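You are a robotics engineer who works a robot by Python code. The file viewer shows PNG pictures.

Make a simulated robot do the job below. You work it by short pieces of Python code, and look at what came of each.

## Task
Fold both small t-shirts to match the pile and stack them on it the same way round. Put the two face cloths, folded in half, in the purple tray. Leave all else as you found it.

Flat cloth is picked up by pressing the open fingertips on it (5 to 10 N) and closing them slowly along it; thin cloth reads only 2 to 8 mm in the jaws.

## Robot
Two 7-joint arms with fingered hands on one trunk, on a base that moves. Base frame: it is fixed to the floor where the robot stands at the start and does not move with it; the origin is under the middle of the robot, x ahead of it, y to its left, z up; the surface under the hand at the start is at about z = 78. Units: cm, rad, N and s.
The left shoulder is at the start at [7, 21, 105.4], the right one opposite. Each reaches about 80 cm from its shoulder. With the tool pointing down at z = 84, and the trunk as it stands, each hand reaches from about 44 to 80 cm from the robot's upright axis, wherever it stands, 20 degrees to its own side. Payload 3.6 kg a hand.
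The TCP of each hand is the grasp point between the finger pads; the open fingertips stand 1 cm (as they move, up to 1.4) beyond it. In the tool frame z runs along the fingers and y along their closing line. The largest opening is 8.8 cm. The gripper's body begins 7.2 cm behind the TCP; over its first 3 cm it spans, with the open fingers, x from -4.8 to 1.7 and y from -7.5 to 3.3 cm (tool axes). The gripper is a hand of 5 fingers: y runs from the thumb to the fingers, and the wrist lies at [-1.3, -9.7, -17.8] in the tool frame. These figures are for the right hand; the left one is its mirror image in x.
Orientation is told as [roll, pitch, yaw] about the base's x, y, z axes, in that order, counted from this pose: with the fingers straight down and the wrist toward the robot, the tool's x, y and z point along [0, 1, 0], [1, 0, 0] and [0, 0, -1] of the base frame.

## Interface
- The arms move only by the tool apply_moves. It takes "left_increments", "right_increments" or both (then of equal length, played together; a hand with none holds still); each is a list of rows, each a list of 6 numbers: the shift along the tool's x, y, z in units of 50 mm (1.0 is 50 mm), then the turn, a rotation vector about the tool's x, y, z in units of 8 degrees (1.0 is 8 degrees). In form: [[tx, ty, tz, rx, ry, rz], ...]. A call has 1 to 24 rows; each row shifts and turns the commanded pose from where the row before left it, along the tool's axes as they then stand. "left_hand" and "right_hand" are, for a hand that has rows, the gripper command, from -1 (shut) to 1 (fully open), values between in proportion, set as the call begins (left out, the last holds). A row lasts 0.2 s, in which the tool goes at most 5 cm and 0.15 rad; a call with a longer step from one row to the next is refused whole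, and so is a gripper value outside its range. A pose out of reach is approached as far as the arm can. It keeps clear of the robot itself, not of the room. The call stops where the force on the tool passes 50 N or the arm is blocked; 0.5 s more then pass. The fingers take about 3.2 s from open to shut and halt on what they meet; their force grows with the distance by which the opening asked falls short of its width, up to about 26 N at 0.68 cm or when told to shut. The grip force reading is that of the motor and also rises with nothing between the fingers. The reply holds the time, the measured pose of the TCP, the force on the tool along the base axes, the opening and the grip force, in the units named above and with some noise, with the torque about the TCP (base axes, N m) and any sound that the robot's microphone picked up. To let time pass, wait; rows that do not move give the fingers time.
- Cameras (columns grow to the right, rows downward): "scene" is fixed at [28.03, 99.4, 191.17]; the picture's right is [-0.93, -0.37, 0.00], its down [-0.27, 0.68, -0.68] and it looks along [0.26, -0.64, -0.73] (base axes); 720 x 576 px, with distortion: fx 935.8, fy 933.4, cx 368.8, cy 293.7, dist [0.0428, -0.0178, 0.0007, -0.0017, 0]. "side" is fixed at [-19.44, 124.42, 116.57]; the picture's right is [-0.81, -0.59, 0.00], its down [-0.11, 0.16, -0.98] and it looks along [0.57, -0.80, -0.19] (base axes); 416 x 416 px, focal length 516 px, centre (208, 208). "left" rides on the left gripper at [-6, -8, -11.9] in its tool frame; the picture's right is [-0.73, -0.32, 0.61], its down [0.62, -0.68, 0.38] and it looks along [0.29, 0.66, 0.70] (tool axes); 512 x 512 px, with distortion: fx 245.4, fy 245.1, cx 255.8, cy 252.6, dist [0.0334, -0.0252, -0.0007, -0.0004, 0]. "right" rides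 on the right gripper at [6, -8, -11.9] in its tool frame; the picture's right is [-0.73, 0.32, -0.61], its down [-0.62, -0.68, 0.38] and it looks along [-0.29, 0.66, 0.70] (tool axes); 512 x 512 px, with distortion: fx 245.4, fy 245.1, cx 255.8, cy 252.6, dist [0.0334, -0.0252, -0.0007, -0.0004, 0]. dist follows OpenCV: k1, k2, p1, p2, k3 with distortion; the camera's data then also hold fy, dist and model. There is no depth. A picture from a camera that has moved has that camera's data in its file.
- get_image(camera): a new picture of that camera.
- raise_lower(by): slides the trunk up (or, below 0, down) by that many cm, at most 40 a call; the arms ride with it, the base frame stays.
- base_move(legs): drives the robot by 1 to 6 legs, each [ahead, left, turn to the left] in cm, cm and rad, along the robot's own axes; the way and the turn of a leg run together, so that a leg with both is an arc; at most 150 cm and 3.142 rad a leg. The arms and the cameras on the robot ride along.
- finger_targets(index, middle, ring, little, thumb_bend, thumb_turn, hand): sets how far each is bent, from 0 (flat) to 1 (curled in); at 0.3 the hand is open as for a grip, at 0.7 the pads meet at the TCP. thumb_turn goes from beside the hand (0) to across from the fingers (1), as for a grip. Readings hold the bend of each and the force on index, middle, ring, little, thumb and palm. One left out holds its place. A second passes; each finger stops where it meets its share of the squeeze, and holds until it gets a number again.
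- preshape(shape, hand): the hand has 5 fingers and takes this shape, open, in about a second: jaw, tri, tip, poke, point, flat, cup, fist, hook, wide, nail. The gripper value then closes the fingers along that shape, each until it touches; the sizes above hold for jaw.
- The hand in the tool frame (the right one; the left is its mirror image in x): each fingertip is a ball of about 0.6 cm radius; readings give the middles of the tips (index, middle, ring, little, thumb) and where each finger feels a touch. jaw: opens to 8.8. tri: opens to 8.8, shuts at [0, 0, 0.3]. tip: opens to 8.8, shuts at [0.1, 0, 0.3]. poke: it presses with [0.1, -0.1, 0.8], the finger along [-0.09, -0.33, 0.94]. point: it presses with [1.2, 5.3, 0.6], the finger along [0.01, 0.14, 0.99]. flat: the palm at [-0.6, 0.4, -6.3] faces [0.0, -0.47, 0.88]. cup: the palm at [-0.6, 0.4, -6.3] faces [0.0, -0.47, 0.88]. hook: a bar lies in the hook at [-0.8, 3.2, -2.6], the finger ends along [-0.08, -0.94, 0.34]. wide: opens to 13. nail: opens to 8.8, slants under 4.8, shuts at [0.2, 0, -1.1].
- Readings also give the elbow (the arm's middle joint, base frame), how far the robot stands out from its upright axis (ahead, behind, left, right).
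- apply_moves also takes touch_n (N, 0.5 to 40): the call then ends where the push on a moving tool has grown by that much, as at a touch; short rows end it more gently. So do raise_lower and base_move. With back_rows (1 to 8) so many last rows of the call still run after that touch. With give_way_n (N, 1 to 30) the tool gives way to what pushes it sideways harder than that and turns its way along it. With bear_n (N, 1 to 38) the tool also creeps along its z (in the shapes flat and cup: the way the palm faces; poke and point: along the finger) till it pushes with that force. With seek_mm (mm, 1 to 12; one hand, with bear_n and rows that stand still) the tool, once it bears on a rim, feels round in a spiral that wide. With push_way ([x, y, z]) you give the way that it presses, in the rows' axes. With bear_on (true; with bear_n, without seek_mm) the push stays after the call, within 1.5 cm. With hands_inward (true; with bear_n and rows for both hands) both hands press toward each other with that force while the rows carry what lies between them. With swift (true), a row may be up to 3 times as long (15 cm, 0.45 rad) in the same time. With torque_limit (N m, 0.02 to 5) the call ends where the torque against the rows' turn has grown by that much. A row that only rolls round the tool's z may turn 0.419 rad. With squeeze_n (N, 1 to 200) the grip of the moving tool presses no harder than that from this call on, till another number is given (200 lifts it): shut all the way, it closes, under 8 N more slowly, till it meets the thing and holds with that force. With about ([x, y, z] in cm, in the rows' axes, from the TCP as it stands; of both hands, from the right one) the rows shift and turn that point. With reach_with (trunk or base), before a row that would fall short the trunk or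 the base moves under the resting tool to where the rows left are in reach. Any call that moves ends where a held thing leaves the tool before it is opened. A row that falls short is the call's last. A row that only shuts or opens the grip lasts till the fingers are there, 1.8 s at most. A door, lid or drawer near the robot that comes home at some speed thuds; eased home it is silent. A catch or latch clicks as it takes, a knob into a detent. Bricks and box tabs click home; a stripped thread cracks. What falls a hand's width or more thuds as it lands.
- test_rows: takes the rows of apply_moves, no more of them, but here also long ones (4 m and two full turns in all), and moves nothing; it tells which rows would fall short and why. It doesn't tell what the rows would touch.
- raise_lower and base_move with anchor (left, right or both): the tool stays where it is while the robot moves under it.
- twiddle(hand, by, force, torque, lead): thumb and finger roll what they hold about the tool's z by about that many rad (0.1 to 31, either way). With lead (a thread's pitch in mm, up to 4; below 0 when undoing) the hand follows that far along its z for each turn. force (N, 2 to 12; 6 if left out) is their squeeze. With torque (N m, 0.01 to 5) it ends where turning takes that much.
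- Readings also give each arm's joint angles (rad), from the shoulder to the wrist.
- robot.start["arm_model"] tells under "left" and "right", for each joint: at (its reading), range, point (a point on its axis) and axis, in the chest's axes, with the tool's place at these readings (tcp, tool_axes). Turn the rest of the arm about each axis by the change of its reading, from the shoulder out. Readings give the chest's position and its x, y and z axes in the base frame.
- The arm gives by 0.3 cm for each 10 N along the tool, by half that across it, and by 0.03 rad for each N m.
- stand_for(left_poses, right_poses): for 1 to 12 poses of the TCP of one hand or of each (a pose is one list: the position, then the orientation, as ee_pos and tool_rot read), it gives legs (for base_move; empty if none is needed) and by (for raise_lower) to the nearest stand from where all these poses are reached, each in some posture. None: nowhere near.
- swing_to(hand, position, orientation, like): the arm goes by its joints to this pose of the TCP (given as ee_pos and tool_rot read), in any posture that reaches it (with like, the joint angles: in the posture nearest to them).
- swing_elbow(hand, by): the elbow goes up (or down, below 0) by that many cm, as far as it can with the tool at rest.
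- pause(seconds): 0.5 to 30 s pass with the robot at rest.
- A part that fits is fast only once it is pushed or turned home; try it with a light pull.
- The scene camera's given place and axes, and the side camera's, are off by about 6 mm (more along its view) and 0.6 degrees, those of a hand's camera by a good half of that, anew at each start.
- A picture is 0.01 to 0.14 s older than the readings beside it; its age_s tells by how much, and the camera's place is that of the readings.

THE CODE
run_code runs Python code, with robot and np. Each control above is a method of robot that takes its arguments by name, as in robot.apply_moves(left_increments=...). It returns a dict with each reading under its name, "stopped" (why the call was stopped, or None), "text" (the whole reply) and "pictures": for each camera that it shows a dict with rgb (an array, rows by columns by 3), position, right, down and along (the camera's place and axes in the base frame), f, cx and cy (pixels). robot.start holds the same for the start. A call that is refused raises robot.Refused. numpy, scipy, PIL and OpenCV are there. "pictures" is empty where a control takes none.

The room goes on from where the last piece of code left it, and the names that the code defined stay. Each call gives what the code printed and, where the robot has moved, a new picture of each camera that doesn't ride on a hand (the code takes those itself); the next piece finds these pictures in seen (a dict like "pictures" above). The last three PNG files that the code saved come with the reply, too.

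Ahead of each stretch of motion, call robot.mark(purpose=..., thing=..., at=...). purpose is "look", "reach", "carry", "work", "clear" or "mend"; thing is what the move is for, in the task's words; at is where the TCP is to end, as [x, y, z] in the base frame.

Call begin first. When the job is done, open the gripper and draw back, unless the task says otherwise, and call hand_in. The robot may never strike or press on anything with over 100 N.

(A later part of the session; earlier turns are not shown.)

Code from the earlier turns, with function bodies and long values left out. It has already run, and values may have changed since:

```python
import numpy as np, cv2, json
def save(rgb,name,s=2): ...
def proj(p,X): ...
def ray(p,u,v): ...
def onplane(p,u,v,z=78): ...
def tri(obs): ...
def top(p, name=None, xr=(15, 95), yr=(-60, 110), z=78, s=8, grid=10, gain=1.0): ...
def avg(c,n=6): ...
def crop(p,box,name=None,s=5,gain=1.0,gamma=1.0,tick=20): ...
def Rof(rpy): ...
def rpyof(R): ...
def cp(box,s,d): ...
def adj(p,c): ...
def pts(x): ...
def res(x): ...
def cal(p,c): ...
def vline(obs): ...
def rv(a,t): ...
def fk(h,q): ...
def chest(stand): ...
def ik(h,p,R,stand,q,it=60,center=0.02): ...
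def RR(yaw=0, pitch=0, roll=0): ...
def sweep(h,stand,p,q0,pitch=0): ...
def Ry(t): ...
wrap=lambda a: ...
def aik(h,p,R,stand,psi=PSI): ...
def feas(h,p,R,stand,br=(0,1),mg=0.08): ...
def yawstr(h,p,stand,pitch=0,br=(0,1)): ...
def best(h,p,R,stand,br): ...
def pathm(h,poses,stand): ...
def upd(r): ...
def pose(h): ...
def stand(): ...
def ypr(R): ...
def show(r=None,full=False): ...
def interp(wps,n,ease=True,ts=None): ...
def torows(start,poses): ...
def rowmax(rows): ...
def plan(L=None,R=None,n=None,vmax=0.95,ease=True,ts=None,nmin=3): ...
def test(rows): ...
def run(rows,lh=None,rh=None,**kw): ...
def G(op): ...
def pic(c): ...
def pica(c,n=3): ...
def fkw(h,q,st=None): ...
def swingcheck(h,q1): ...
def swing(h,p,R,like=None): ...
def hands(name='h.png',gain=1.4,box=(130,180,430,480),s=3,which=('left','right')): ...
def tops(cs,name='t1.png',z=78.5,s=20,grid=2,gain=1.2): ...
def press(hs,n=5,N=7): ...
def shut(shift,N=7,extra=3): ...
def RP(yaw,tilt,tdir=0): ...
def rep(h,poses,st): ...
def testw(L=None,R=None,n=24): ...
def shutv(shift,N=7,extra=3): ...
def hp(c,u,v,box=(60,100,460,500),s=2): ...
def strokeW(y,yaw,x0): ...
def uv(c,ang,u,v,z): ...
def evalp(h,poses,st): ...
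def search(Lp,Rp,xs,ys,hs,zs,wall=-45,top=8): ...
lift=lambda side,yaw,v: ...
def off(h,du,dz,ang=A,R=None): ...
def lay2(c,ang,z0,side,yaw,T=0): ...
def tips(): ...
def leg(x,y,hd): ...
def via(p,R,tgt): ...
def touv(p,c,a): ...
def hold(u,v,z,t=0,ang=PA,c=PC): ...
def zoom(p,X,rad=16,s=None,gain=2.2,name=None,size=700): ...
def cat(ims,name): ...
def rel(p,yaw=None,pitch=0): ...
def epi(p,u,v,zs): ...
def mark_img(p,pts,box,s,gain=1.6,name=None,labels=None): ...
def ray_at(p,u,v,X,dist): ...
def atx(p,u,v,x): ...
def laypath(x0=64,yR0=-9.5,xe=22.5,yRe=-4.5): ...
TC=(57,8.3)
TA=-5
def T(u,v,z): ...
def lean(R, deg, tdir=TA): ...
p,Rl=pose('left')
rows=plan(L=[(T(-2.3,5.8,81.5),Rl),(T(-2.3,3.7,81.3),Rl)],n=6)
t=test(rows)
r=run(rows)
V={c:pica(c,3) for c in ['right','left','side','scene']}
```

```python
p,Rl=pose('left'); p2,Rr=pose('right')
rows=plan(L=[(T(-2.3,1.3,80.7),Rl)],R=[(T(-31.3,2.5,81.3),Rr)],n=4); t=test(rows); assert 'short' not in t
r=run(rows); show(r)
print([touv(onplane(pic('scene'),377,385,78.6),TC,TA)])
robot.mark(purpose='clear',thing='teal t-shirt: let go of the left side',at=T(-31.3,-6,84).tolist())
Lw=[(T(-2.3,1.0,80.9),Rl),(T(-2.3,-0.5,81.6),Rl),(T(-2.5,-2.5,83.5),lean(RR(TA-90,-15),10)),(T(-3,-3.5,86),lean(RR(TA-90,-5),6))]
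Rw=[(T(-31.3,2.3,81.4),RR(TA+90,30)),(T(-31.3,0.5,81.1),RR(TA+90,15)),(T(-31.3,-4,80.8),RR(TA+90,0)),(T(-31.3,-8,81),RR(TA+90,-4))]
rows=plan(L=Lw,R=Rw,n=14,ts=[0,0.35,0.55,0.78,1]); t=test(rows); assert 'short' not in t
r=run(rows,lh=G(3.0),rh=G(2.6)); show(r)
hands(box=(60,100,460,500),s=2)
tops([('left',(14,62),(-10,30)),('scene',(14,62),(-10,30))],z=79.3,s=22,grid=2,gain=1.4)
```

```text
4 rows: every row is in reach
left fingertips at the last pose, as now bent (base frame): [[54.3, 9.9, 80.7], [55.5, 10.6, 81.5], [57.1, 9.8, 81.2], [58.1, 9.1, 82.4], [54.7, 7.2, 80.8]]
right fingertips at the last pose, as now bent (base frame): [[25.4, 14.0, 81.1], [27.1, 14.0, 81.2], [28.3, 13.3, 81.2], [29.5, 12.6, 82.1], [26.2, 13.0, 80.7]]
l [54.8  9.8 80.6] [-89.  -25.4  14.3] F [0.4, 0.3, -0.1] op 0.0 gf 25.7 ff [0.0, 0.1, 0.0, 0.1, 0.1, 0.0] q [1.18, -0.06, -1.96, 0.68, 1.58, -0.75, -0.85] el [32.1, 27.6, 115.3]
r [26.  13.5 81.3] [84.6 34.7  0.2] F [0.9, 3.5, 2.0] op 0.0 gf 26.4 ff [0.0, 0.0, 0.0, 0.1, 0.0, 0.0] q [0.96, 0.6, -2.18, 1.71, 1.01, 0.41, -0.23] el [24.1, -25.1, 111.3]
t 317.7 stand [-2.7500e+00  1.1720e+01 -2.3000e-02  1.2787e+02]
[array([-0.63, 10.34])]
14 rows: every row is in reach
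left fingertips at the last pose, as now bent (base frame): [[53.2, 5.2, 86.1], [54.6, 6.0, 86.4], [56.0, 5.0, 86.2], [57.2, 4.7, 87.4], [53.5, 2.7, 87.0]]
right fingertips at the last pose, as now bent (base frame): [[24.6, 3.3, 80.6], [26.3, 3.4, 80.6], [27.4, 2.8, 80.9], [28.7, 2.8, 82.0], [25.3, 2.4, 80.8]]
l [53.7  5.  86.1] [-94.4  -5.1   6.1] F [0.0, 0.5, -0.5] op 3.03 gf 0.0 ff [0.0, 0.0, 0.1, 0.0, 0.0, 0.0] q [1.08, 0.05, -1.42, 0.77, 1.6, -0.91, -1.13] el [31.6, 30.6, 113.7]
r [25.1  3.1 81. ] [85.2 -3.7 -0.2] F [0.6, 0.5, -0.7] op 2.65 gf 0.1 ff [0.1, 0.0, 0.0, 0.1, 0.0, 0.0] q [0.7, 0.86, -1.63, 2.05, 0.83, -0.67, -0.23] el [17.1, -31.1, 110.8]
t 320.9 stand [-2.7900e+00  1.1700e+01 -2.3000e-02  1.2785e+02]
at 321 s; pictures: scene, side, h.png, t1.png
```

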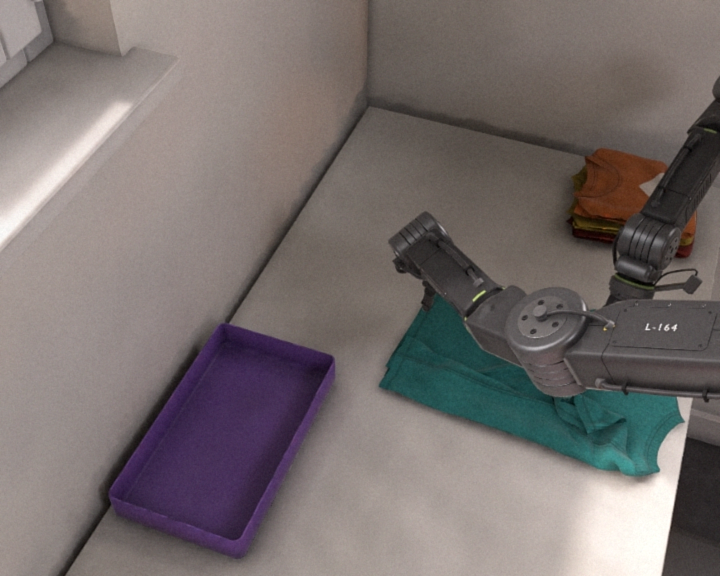

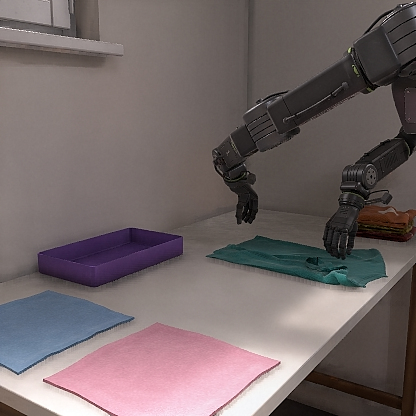

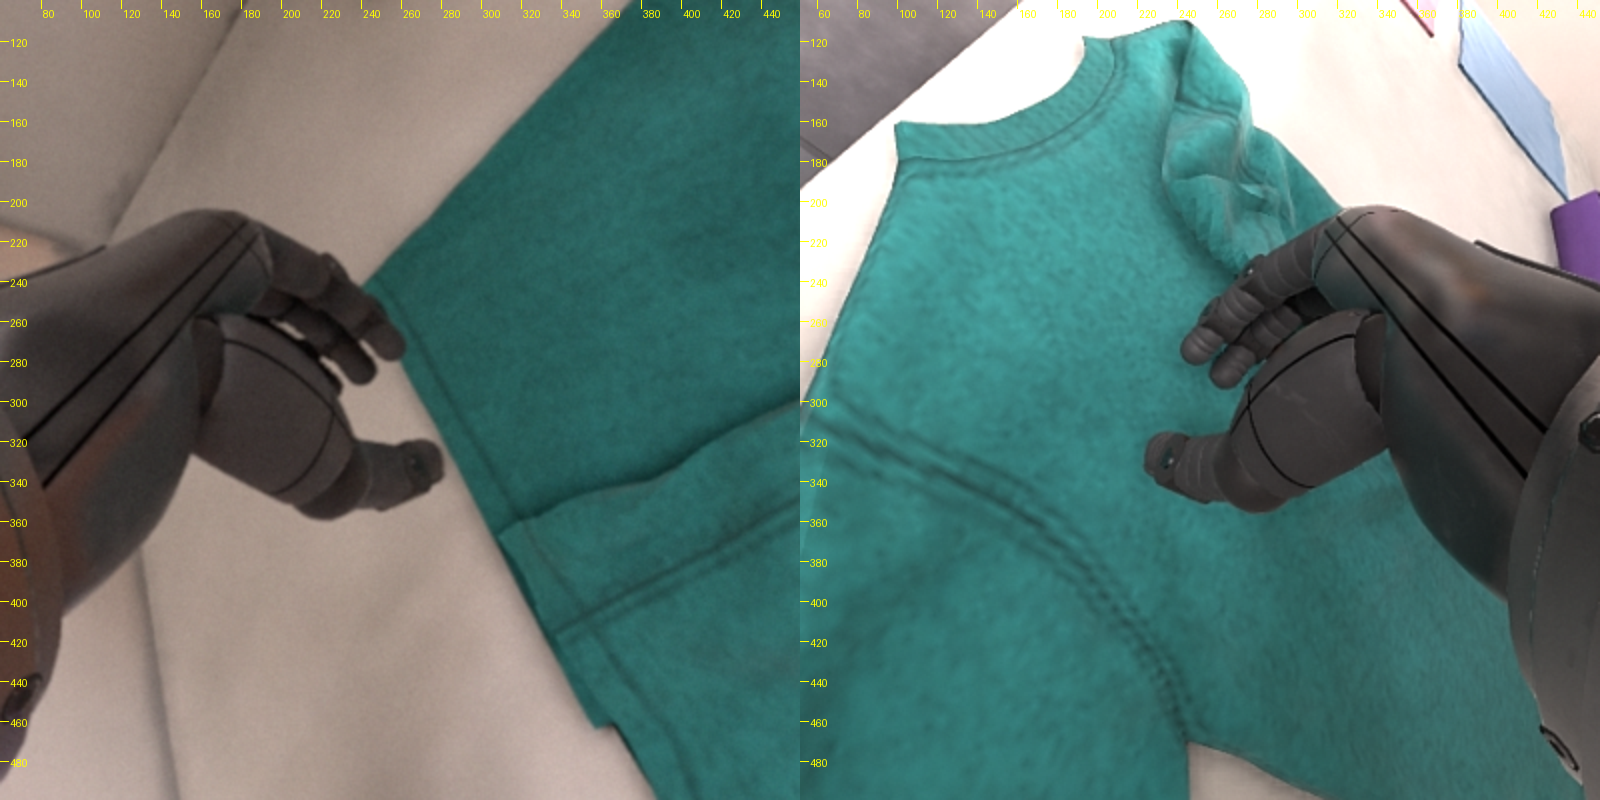

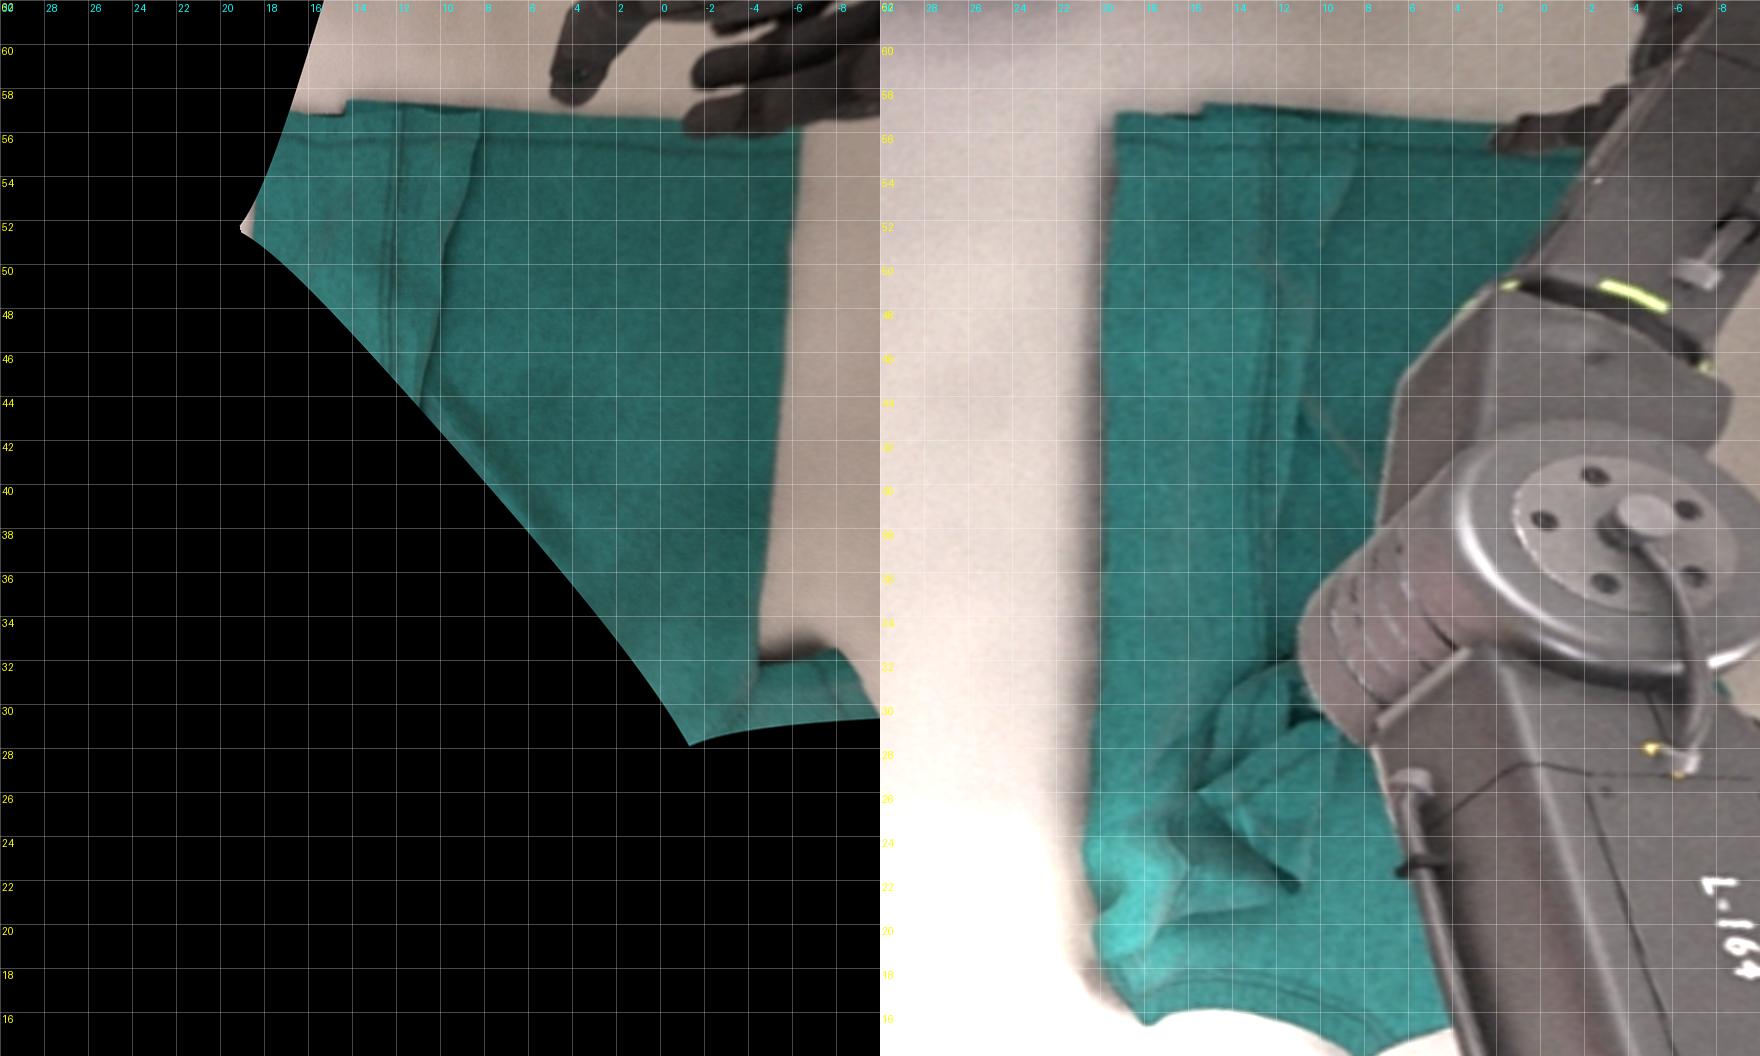

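```python
TC=(57.1,9.6); TA=-3.6
for ln in [0,4,8]:
    print(ln,rep('right',[(T(-2.4,-13.8,84),lean(RR(TA+90),ln)),(T(-2.4,-13.8,79.1),lean(RR(TA+90),ln)),(T(-2.4,-5,81),lean(RR(TA+90,-25),ln+8))],stand()))
RRh=lean(RR(TA+90),4)
Lw=[(np.array([46,12,88.5]),RR(-90,0,3)),(np.array([34,17,88]),RR(-85,0,0)),(np.array([25.5,21,84.5]),RR(TA-85,-6,0))]
Rw=[(np.array([26.5,1,86]),RR(85,0,0)),(np.array([40,-4,88]),RR(85,0,0)),(T(-3,-13.8,84),RRh)]
print(rep('left',Lw,stand()))
rows=plan(L=Lw,R=Rw,n=14); t=test(rows)
```

```text
0 ['0.50 e[30, -20, 116]', '0.33 e[29, -14, 112]', '0.52 e[31, -11, 114]']
4 ['0.58 e[29, -22, 116]', '0.54 e[29, -18, 113]', '0.57 e[31, -13, 114]']
8 ['0.66 e[28, -23, 116]', '0.64 e[28, -20, 113]', '0.61 e[31, -14, 114]']
['0.76 e[31, 44, 118]', '0.53 e[20, 52, 110]', '0.35 e[13, 54, 108]']
14 rows: every row is in reach
left fingertips at the last pose, as now bent (base frame): [[25.0, 19.0, 83.9], [26.4, 19.0, 83.9], [27.9, 18.9, 84.2], [29.2, 18.8, 85.2], [25.4, 23.3, 84.5]]
right fingertips at the last pose, as now bent (base frame): [[52.9, -2.1, 83.7], [54.3, -2.2, 83.8], [55.7, -2.2, 84.2], [56.9, -2.2, 85.3], [53.1, -6.0, 83.8]]
at 321 s; pictures: scene, side
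```

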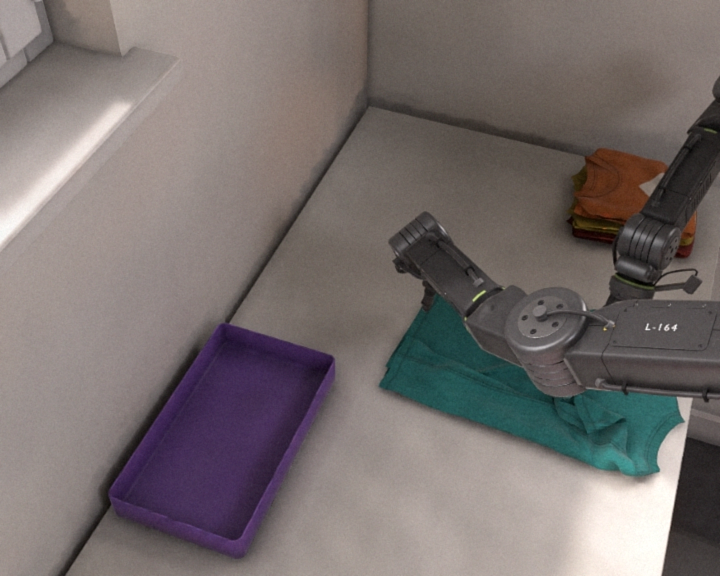

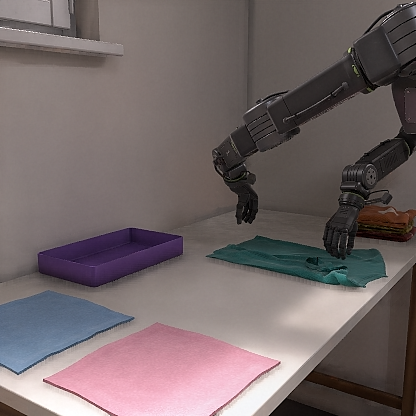

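```python
robot.mark(purpose='reach',thing='teal t-shirt: right hem corner and folded sleeve',at=T(-2.4,-13.8,79.3).tolist())
V0={c:pica(c,3) for c in ['scene']}
r=run(rows,rh=G(3.8)); show(r); tips()
hands(box=(110,110,460,460),s=2)
tops([('left',(14,38),(0,24)),('right',(44,62),(-12,10))],z=79.0,s=36,grid=2,gain=1.4)
```

```text
l [25.5 21.1 84.5] [-88.6  -6.   -0.1] F [0.2, 0.2, 0.4] op 3.03 gf 0.1 ff [0.0, 0.1, 0.1, 0.0, 0.1, 0.1] q [0.77, 0.94, -1.62, 2.17, 0.89, -0.76, -0.24] el [19.0, 55.4, 113.2]
r [53.3 -4.  84. ] [86.4 -0.3 -3.9] F [0.2, 0.1, -0.6] op 3.71 gf 0.1 ff [0.1, 0.0, 0.1, 0.0, 0.1, 0.0] q [1.0, 0.52, -1.38, 0.97, 1.88, -0.93, -1.42] el [27.0, -22.7, 113.2]
t 325.2 stand [-2.7900e+00  1.1830e+01 -2.3000e-02  1.2789e+02]
left [[25.0, 19.0, 84.0], [26.4, 19.0, 84.0], [27.9, 18.9, 84.2], [29.2, 18.7, 85.2], [25.5, 23.2, 84.5]]
right [[53.0, -1.4, 83.5], [54.4, -1.6, 83.7], [55.6, -1.7, 84.1], [57.0, -1.5, 85.2], [53.2, -6.6, 83.8]]
at 325 s; pictures: scene, side, h.png, t1.png
```

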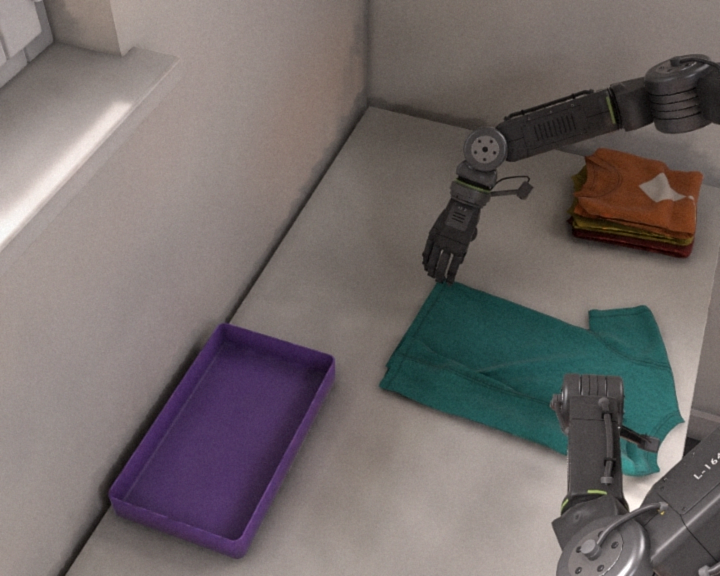

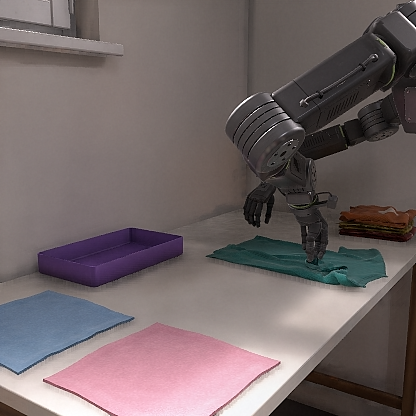

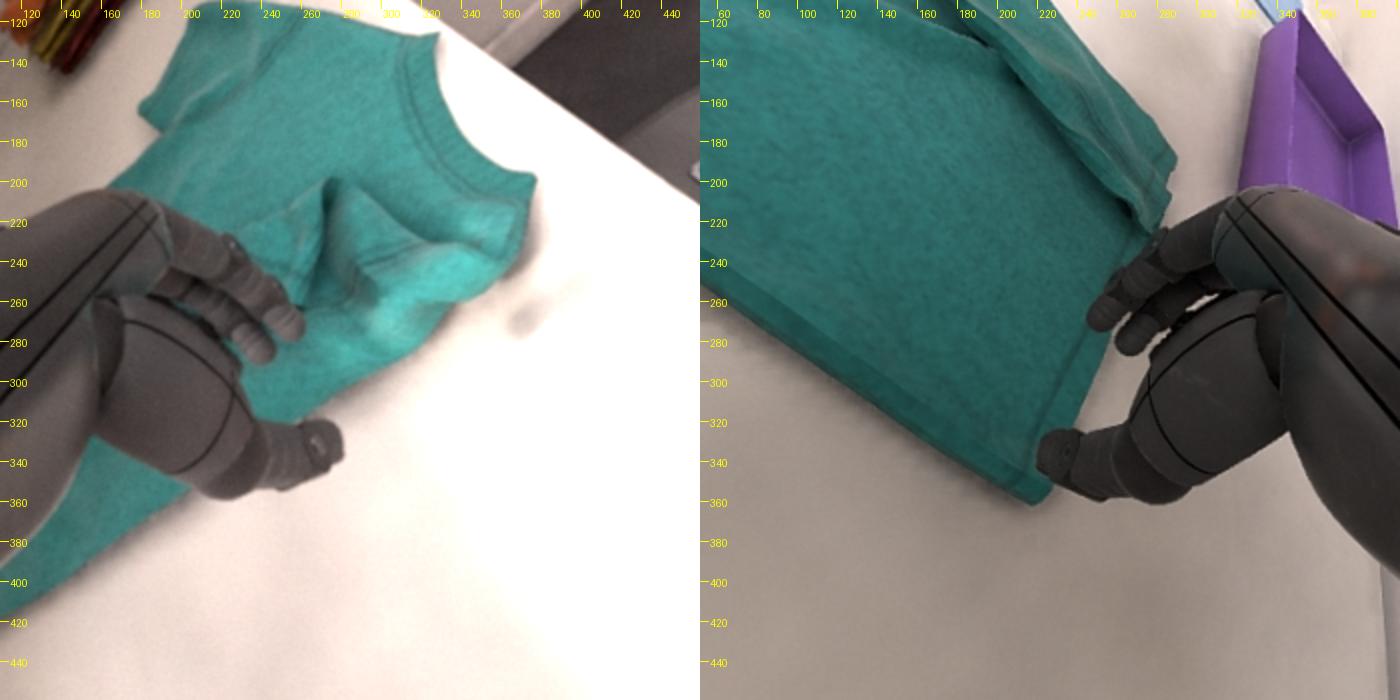

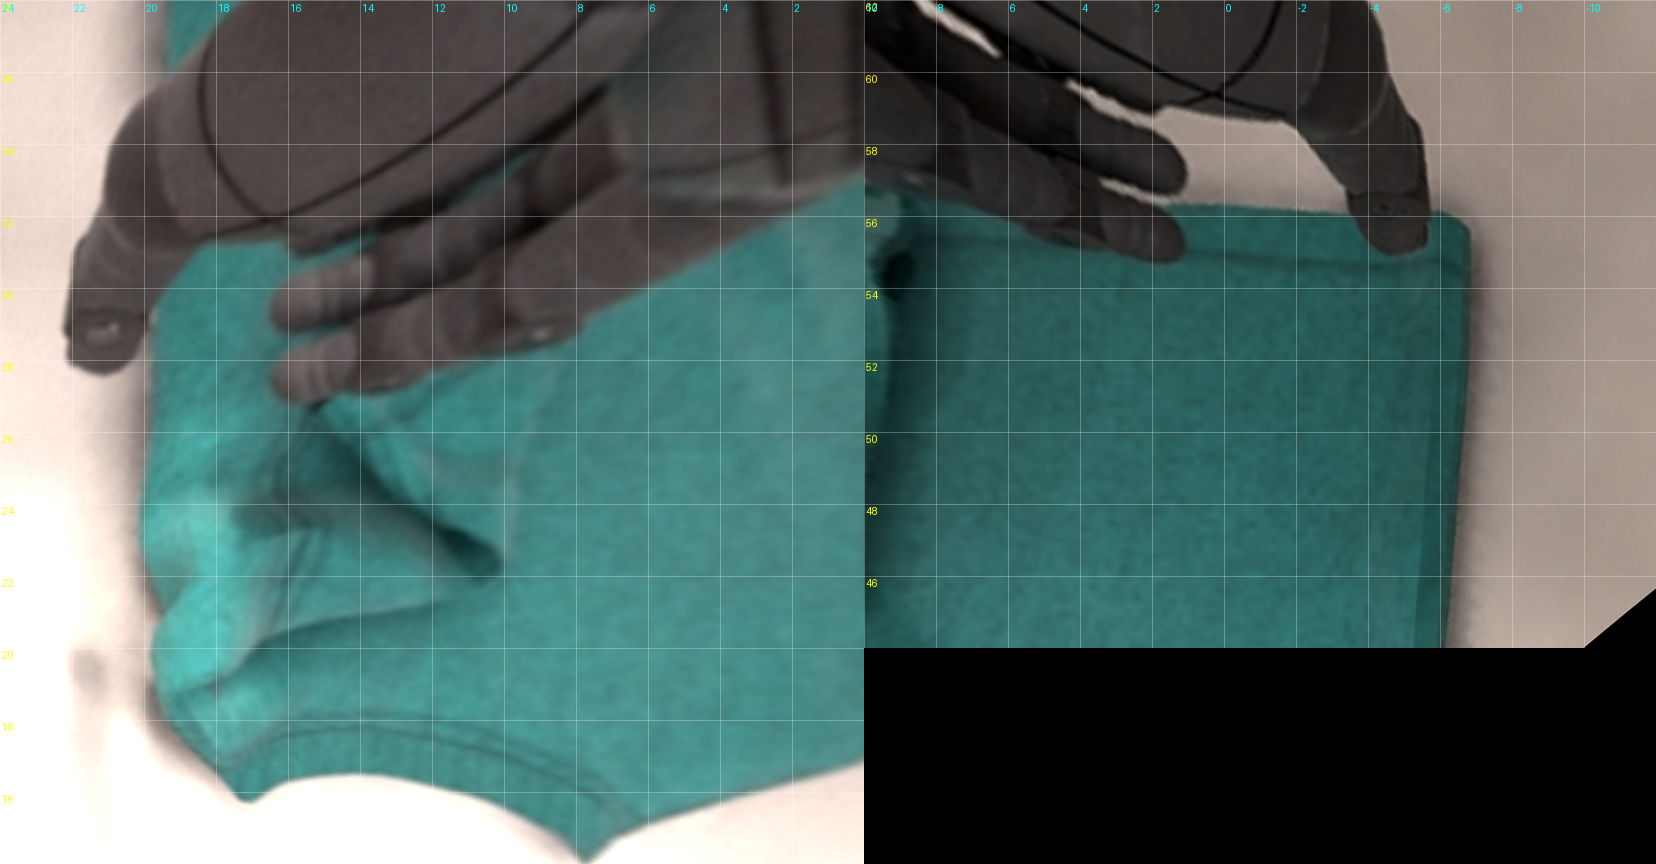

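```python
ps=pica('scene',3)
for u,v in [(645,305),(589,310),(590,329),(660,325),(683,421)]:
    p=onplane(ps,u,v,78.6); print((u,v),p.round(1),touv(p,TC,TA))
robot.mark(purpose='work',thing='teal t-shirt: brush the sleeve end flat',at=[25.5,4,80.2])
Rb=RR(TA-88,-12,0)
Lw=[(np.array([26.1,19.3,81.5]),Rb),(np.array([26.1,17.8,80.6]),Rb),(np.array([25.9,12,80.5]),Rb),(np.array([25.6,5,80.3]),Rb),(np.array([25.3,0,82]),RR(TA-89,-7,0)),(np.array([24.8,-6.5,84.5]),RR(TA-90))]
pr_,Rr_=pose('right')
tg=np.array([54.0,-3.9,79.5])
Rw=[(pr_+(tg-pr_)*s,RRh) for s in [0.1,0.2,0.45,0.7,0.85,1]]
rows=plan(L=Lw,R=Rw,n=18,ts=[0,0.13,0.22,0.42,0.66,0.83,1]); t=test(rows); assert 'short' not in t
r=run(rows); show(r); tips()
hands(box=(110,110,460,460),s=2)
tops([('left',(14,38),(-18,6)),('scene',(12,42),(-6,24))],z=79.0,s=32,grid=2,gain=1.4)
```

```text
(645, 305) [ 23.  -13.3  78.6] [-32.59 -25.01]
(589, 310) [31.2 -8.7 78.6] [-24.72 -19.9 ]
(590, 329) [30.1 -4.8 78.6] [-26.04 -16.02]
(660, 325) [20.  -9.9 78.6] [-35.82 -21.79]
(683, 421) [13.6  7.6 78.6] [-43.31  -4.76]
18 rows: every row is in reach
left fingertips at the last pose, as now bent (base frame): [[24.2, -8.6, 84.1], [25.6, -8.6, 84.1], [27.0, -8.8, 84.4], [28.2, -9.0, 85.4], [24.9, -4.3, 84.2]]
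right fingertips at the last pose, as now bent (base frame): [[53.7, -1.4, 79.1], [55.0, -1.5, 79.3], [56.4, -1.6, 79.7], [57.6, -1.4, 80.7], [53.8, -6.5, 79.3]]
l [24.8 -6.5 84.5] [-93.4  -0.2   0. ] F [0.1, 0.8, 0.0] op 3.03 gf 0.1 ff [0.0, 0.0, 0.1, 0.0, 0.0, 0.0] q [0.72, 0.1, -1.57, 1.66, 0.76, -0.92, -0.06] el [24.8, 32.3, 104.7]
r [53.9 -3.9 79.5] [86.4 -0.  -4.2] F [0.7, -0.5, -1.0] op 3.71 gf 0.1 ff [0.0, 0.0, 0.0, 0.1, 0.0, 0.1] q [0.94, 0.37, -1.32, 0.68, 1.91, -0.95, -1.62] el [27.5, -18.5, 111.0]
t 330.1 stand [-2.770e+00  1.170e+01 -2.300e-02  1.278e+02]
left [[24.1, -8.5, 84.2], [25.5, -8.6, 84.2], [27.0, -8.8, 84.4], [28.3, -9.0, 85.5], [25.0, -4.3, 84.2]]
right [[53.6, -1.3, 79.0], [55.1, -1.5, 79.2], [56.3, -1.6, 79.7], [57.6, -1.3, 80.8], [53.8, -6.5, 79.3]]
at 330 s; pictures: scene, side, h.png, t1.png
```

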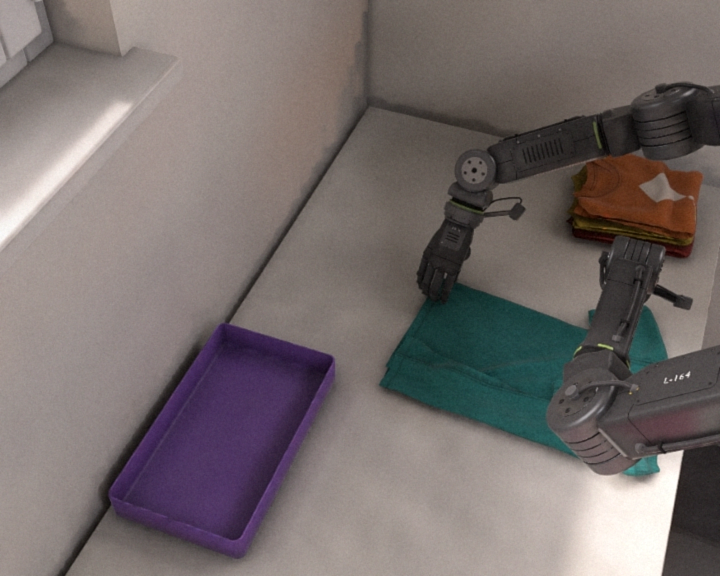

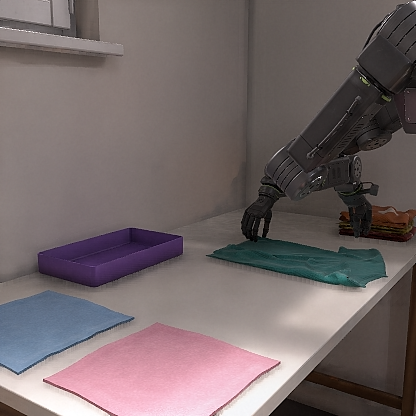

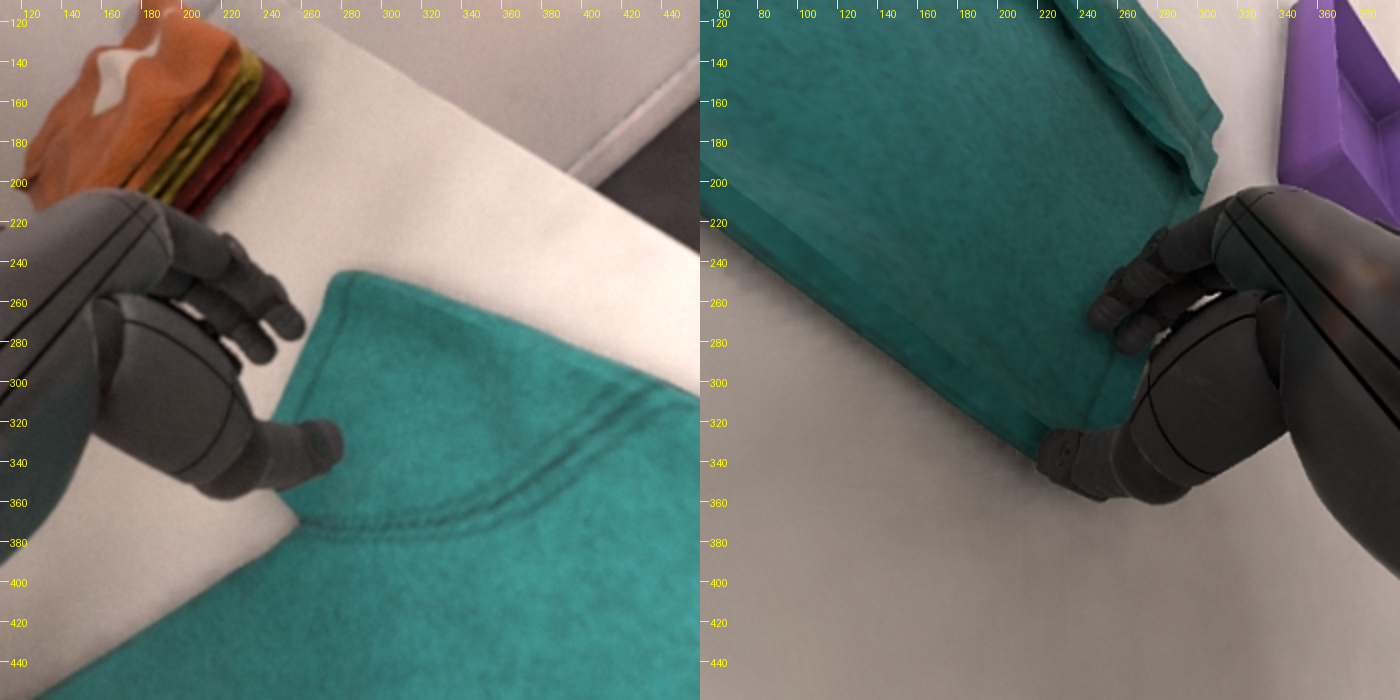

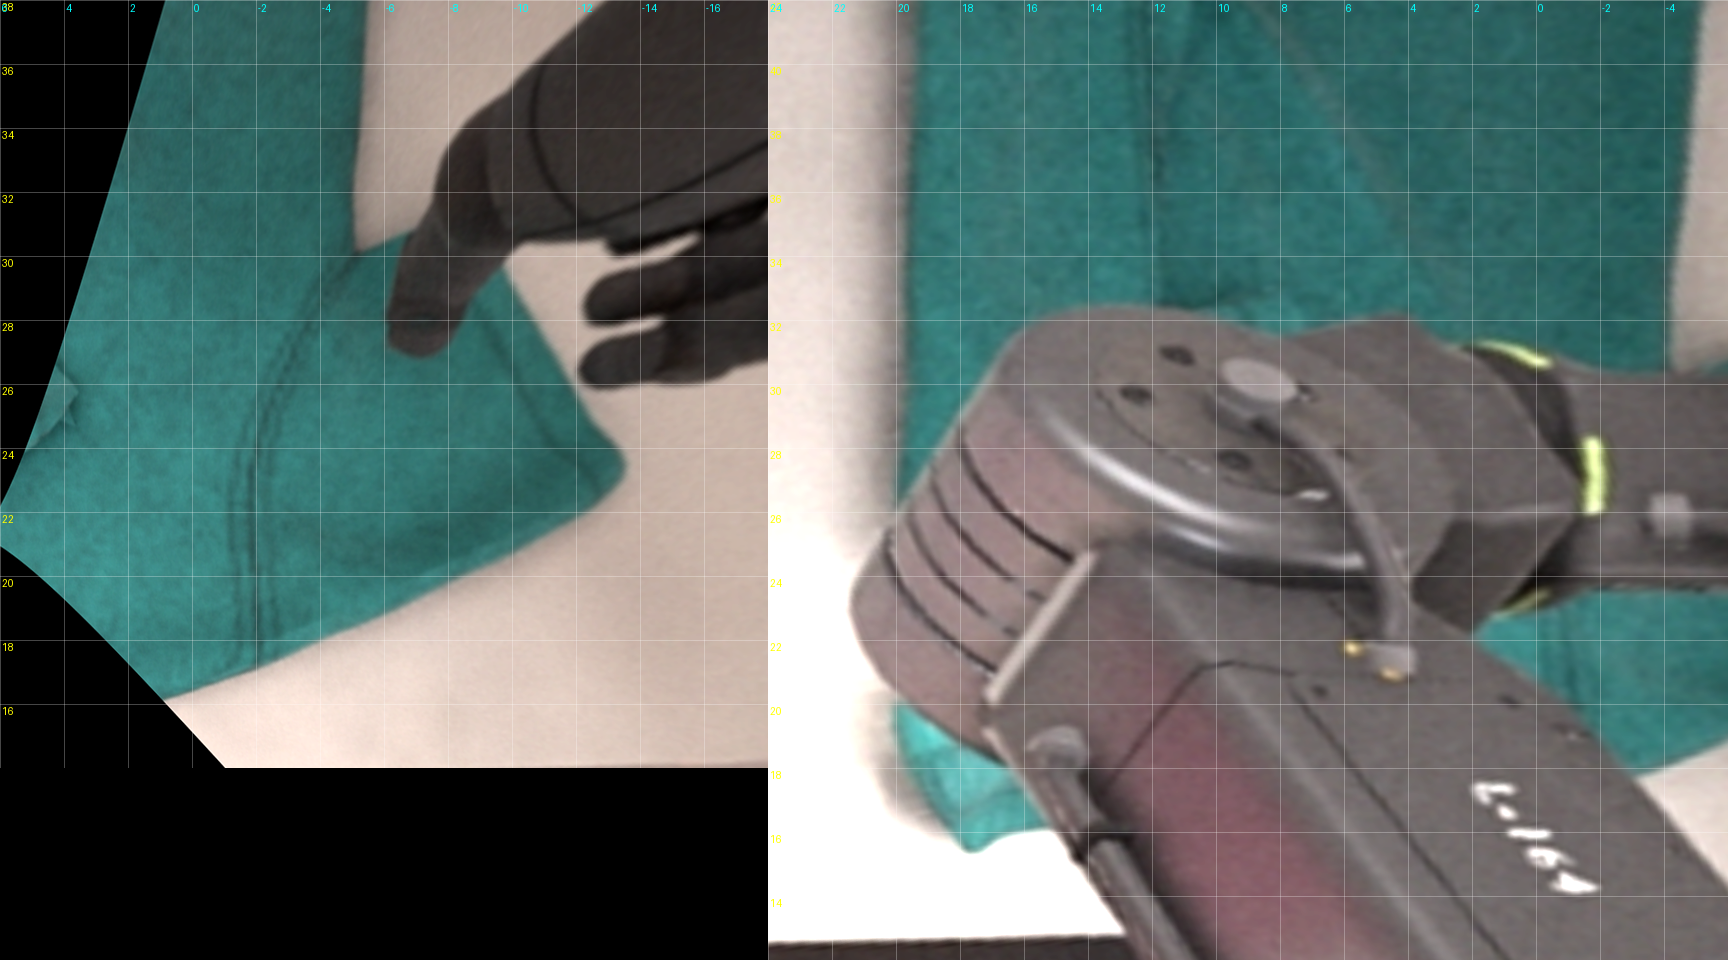

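```python
robot.mark(purpose='reach',thing='teal t-shirt: right sleeve and hem corner',at=[23.9,-9.2,79.2])
Rs=RR(TA-90)
rows=plan(L=[(np.array([24.1,-8.9,82]),Rs),(np.array([23.9,-9.2,79.45]),Rs)],n=6); t=test(rows); assert 'short' not in t
r=run(rows,lh=G(4.2))
r=press(['left','right'],n=5,N=7); tips()
d=T(0,1,0)-T(0,0,0)
r=shutv({'left':(1.4*d[0],1.4*d[1]),'right':(1.2*d[0],1.2*d[1])},7); show(r); tips()
hands(box=(130,150,430,450))
print(touv(pose('left')[0],TC,TA),touv(pose('right')[0],TC,TA))
```

```text
6 rows: every row is in reach
left fingertips at the last pose, as now bent (base frame): [[23.3, -11.3, 79.2], [24.6, -11.4, 79.2], [26.0, -11.6, 79.5], [27.3, -11.8, 80.5], [24.0, -7.1, 79.2]]
left [[23.2, -11.9, 78.8], [24.6, -12.0, 78.8], [26.0, -12.2, 79.1], [27.2, -12.5, 80.1], [24.0, -6.5, 78.8]]
right [[53.6, -1.5, 78.8], [55.1, -1.4, 78.8], [56.3, -1.5, 79.2], [57.7, -1.3, 80.3], [53.9, -6.4, 78.8]]
l [24.  -7.9 79.2] [-93.9   0.3   0.2] F [1.0, 1.1, 6.8] op 0.0 gf 26.1 ff [0.0, 0.0, 0.1, 0.0, 0.1, 0.0] q [0.65, 0.03, -1.61, 1.45, 0.74, -0.78, -0.14] el [22.9, 30.3, 103.29]
r [54.2 -2.6 79.2] [86.4  0.2 -4.2] F [0.5, -0.3, 7.9] op 0.0 gf 25.8 ff [0.1, 0.0, 0.0, 0.0, 0.1, 0.0] q [0.94, 0.32, -1.3, 0.62, 1.91, -0.95, -1.64] el [27.9, -17.0, 110.8]
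t 335.9 stand [-2.9100e+00  1.1780e+01 -2.3000e-02  1.2781e+02]
left [[23.4, -8.1, 78.8], [24.8, -8.1, 78.8], [26.3, -7.9, 79.2], [27.6, -8.1, 80.1], [24.0, -7.1, 78.9]]
right [[53.6, -2.0, 78.7], [55.0, -2.4, 78.7], [56.5, -2.9, 79.4], [57.7, -2.8, 80.4], [54.1, -3.2, 78.9]]
[-31.94 -19.52] [ -2.17 -12.35]
at 336 s; pictures: scene, side, h.png
```

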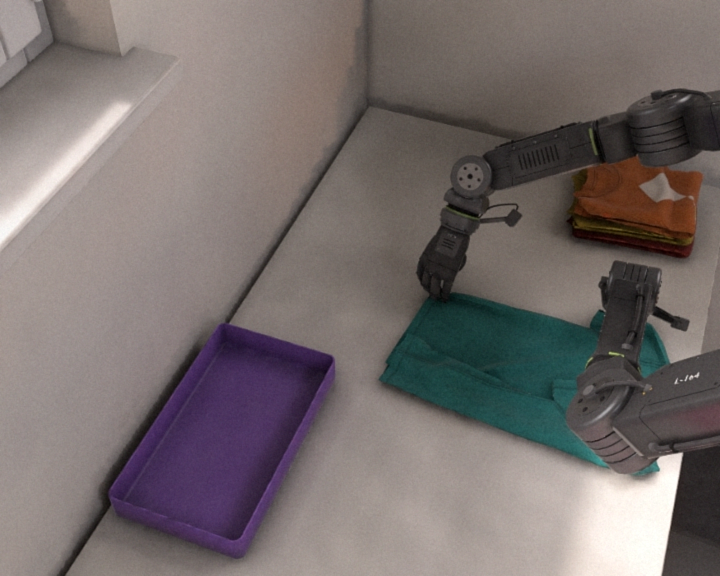

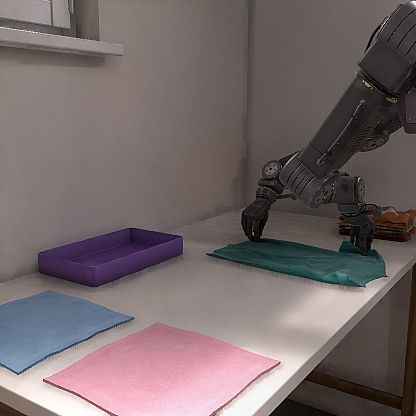

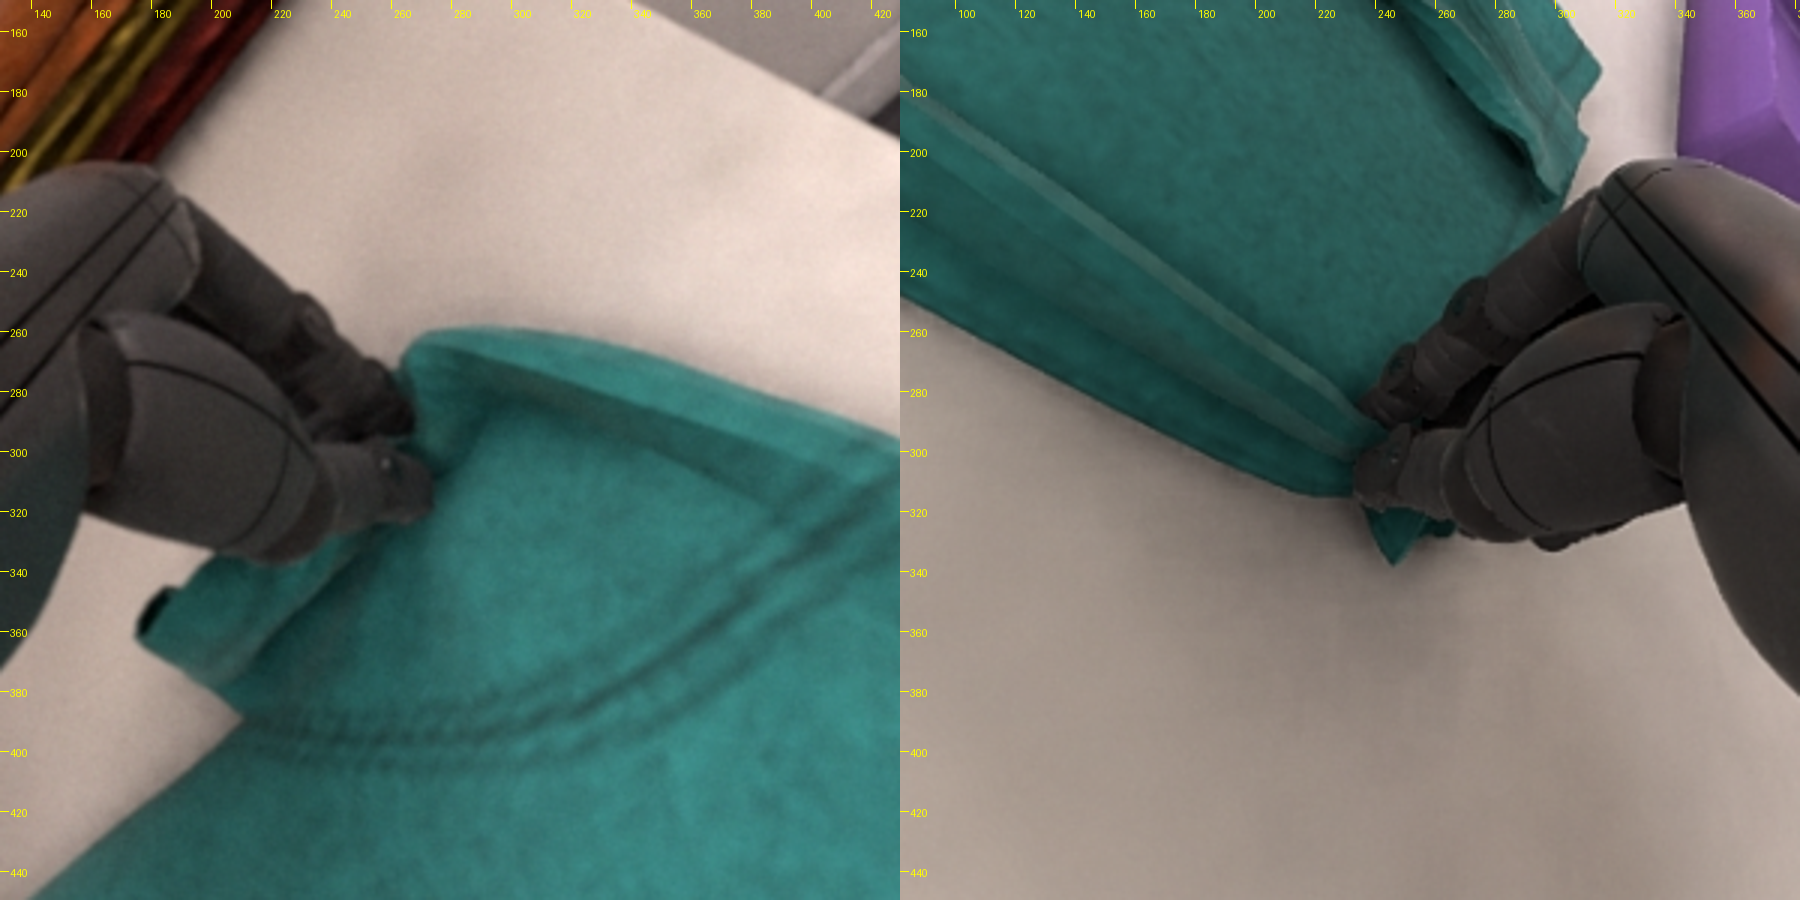

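```python
robot.mark(purpose='work',thing='teal t-shirt: fold the right side in',at=T(-31.8,-0.3,82.2).tolist())
Lw=[(T(-31.9,-v,z),RR(TA-90,p)) for v,z,p in [(18.3,84,5),(14,89,14),(8.5,90.3,24),(3.3,87.3,31),(0.3,82.3,35)]]
Rw=[(T(-2.2,-v,z),lean(RR(TA+90,p),l)) for v,z,p,l in [(12.2,81.2,-3,4),(11,83.4,-9,5),(9.3,84,-16,7),(7.3,83,-22,8),(5.9,81.3,-26,8)]]
rows=plan(L=Lw,R=Rw,n=15); t=test(rows); assert 'short' not in t
r=run(rows); show(r); tips()
hands(box=(60,100,460,500),s=2)
tops([('right',(14,62),(-10,30)),('scene',(12,60),(-10,30))],z=78.8,s=22,grid=2,gain=1.4)
```

```text
15 rows: every row is in reach
left fingertips at the last pose, as now bent (base frame): [[24.7, 10.9, 81.9], [26.0, 10.9, 81.9], [27.5, 11.3, 82.0], [28.8, 11.6, 82.9], [25.2, 11.9, 81.3]]
right fingertips at the last pose, as now bent (base frame): [[54.0, 4.0, 80.3], [55.4, 3.7, 80.5], [56.7, 3.4, 81.3], [58.0, 4.0, 82.3], [54.4, 3.1, 80.9]]
l [25.2 11.3 82.1] [-93.5  34.7  -0.1] F [1.2, 1.0, 0.0] op 0.0 gf 26.6 ff [0.1, 0.0, 0.1, 0.0, 0.0, 0.1] q [0.31, 0.74, -1.23, 1.73, 2.18, -0.54, -1.81] el [13.3, 51.1, 104.8]
r [54.5  3.7 80.9] [ 82.6 -26.1  -9.1] F [-1.0, -1.2, -2.0] op 0.0 gf 26.0 ff [0.1, 0.1, 0.1, 0.1, 0.0, 0.1] q [1.1, 0.15, -1.66, 0.81, 1.37, -0.92, -0.84] el [30.7, -11.9, 113.8]
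t 340.3 stand [-2.7900e+00  1.1890e+01 -2.3000e-02  1.2785e+02]
left [[24.5, 10.8, 81.9], [25.9, 10.8, 81.9], [27.5, 11.3, 82.0], [28.8, 11.6, 82.9], [25.2, 11.7, 81.3]]
right [[53.9, 4.1, 80.1], [55.5, 3.8, 80.4], [56.8, 3.4, 81.3], [57.9, 4.0, 82.3], [54.5, 3.3, 80.7]]
at 342 s; pictures: scene, side, h.png, t1.png
```

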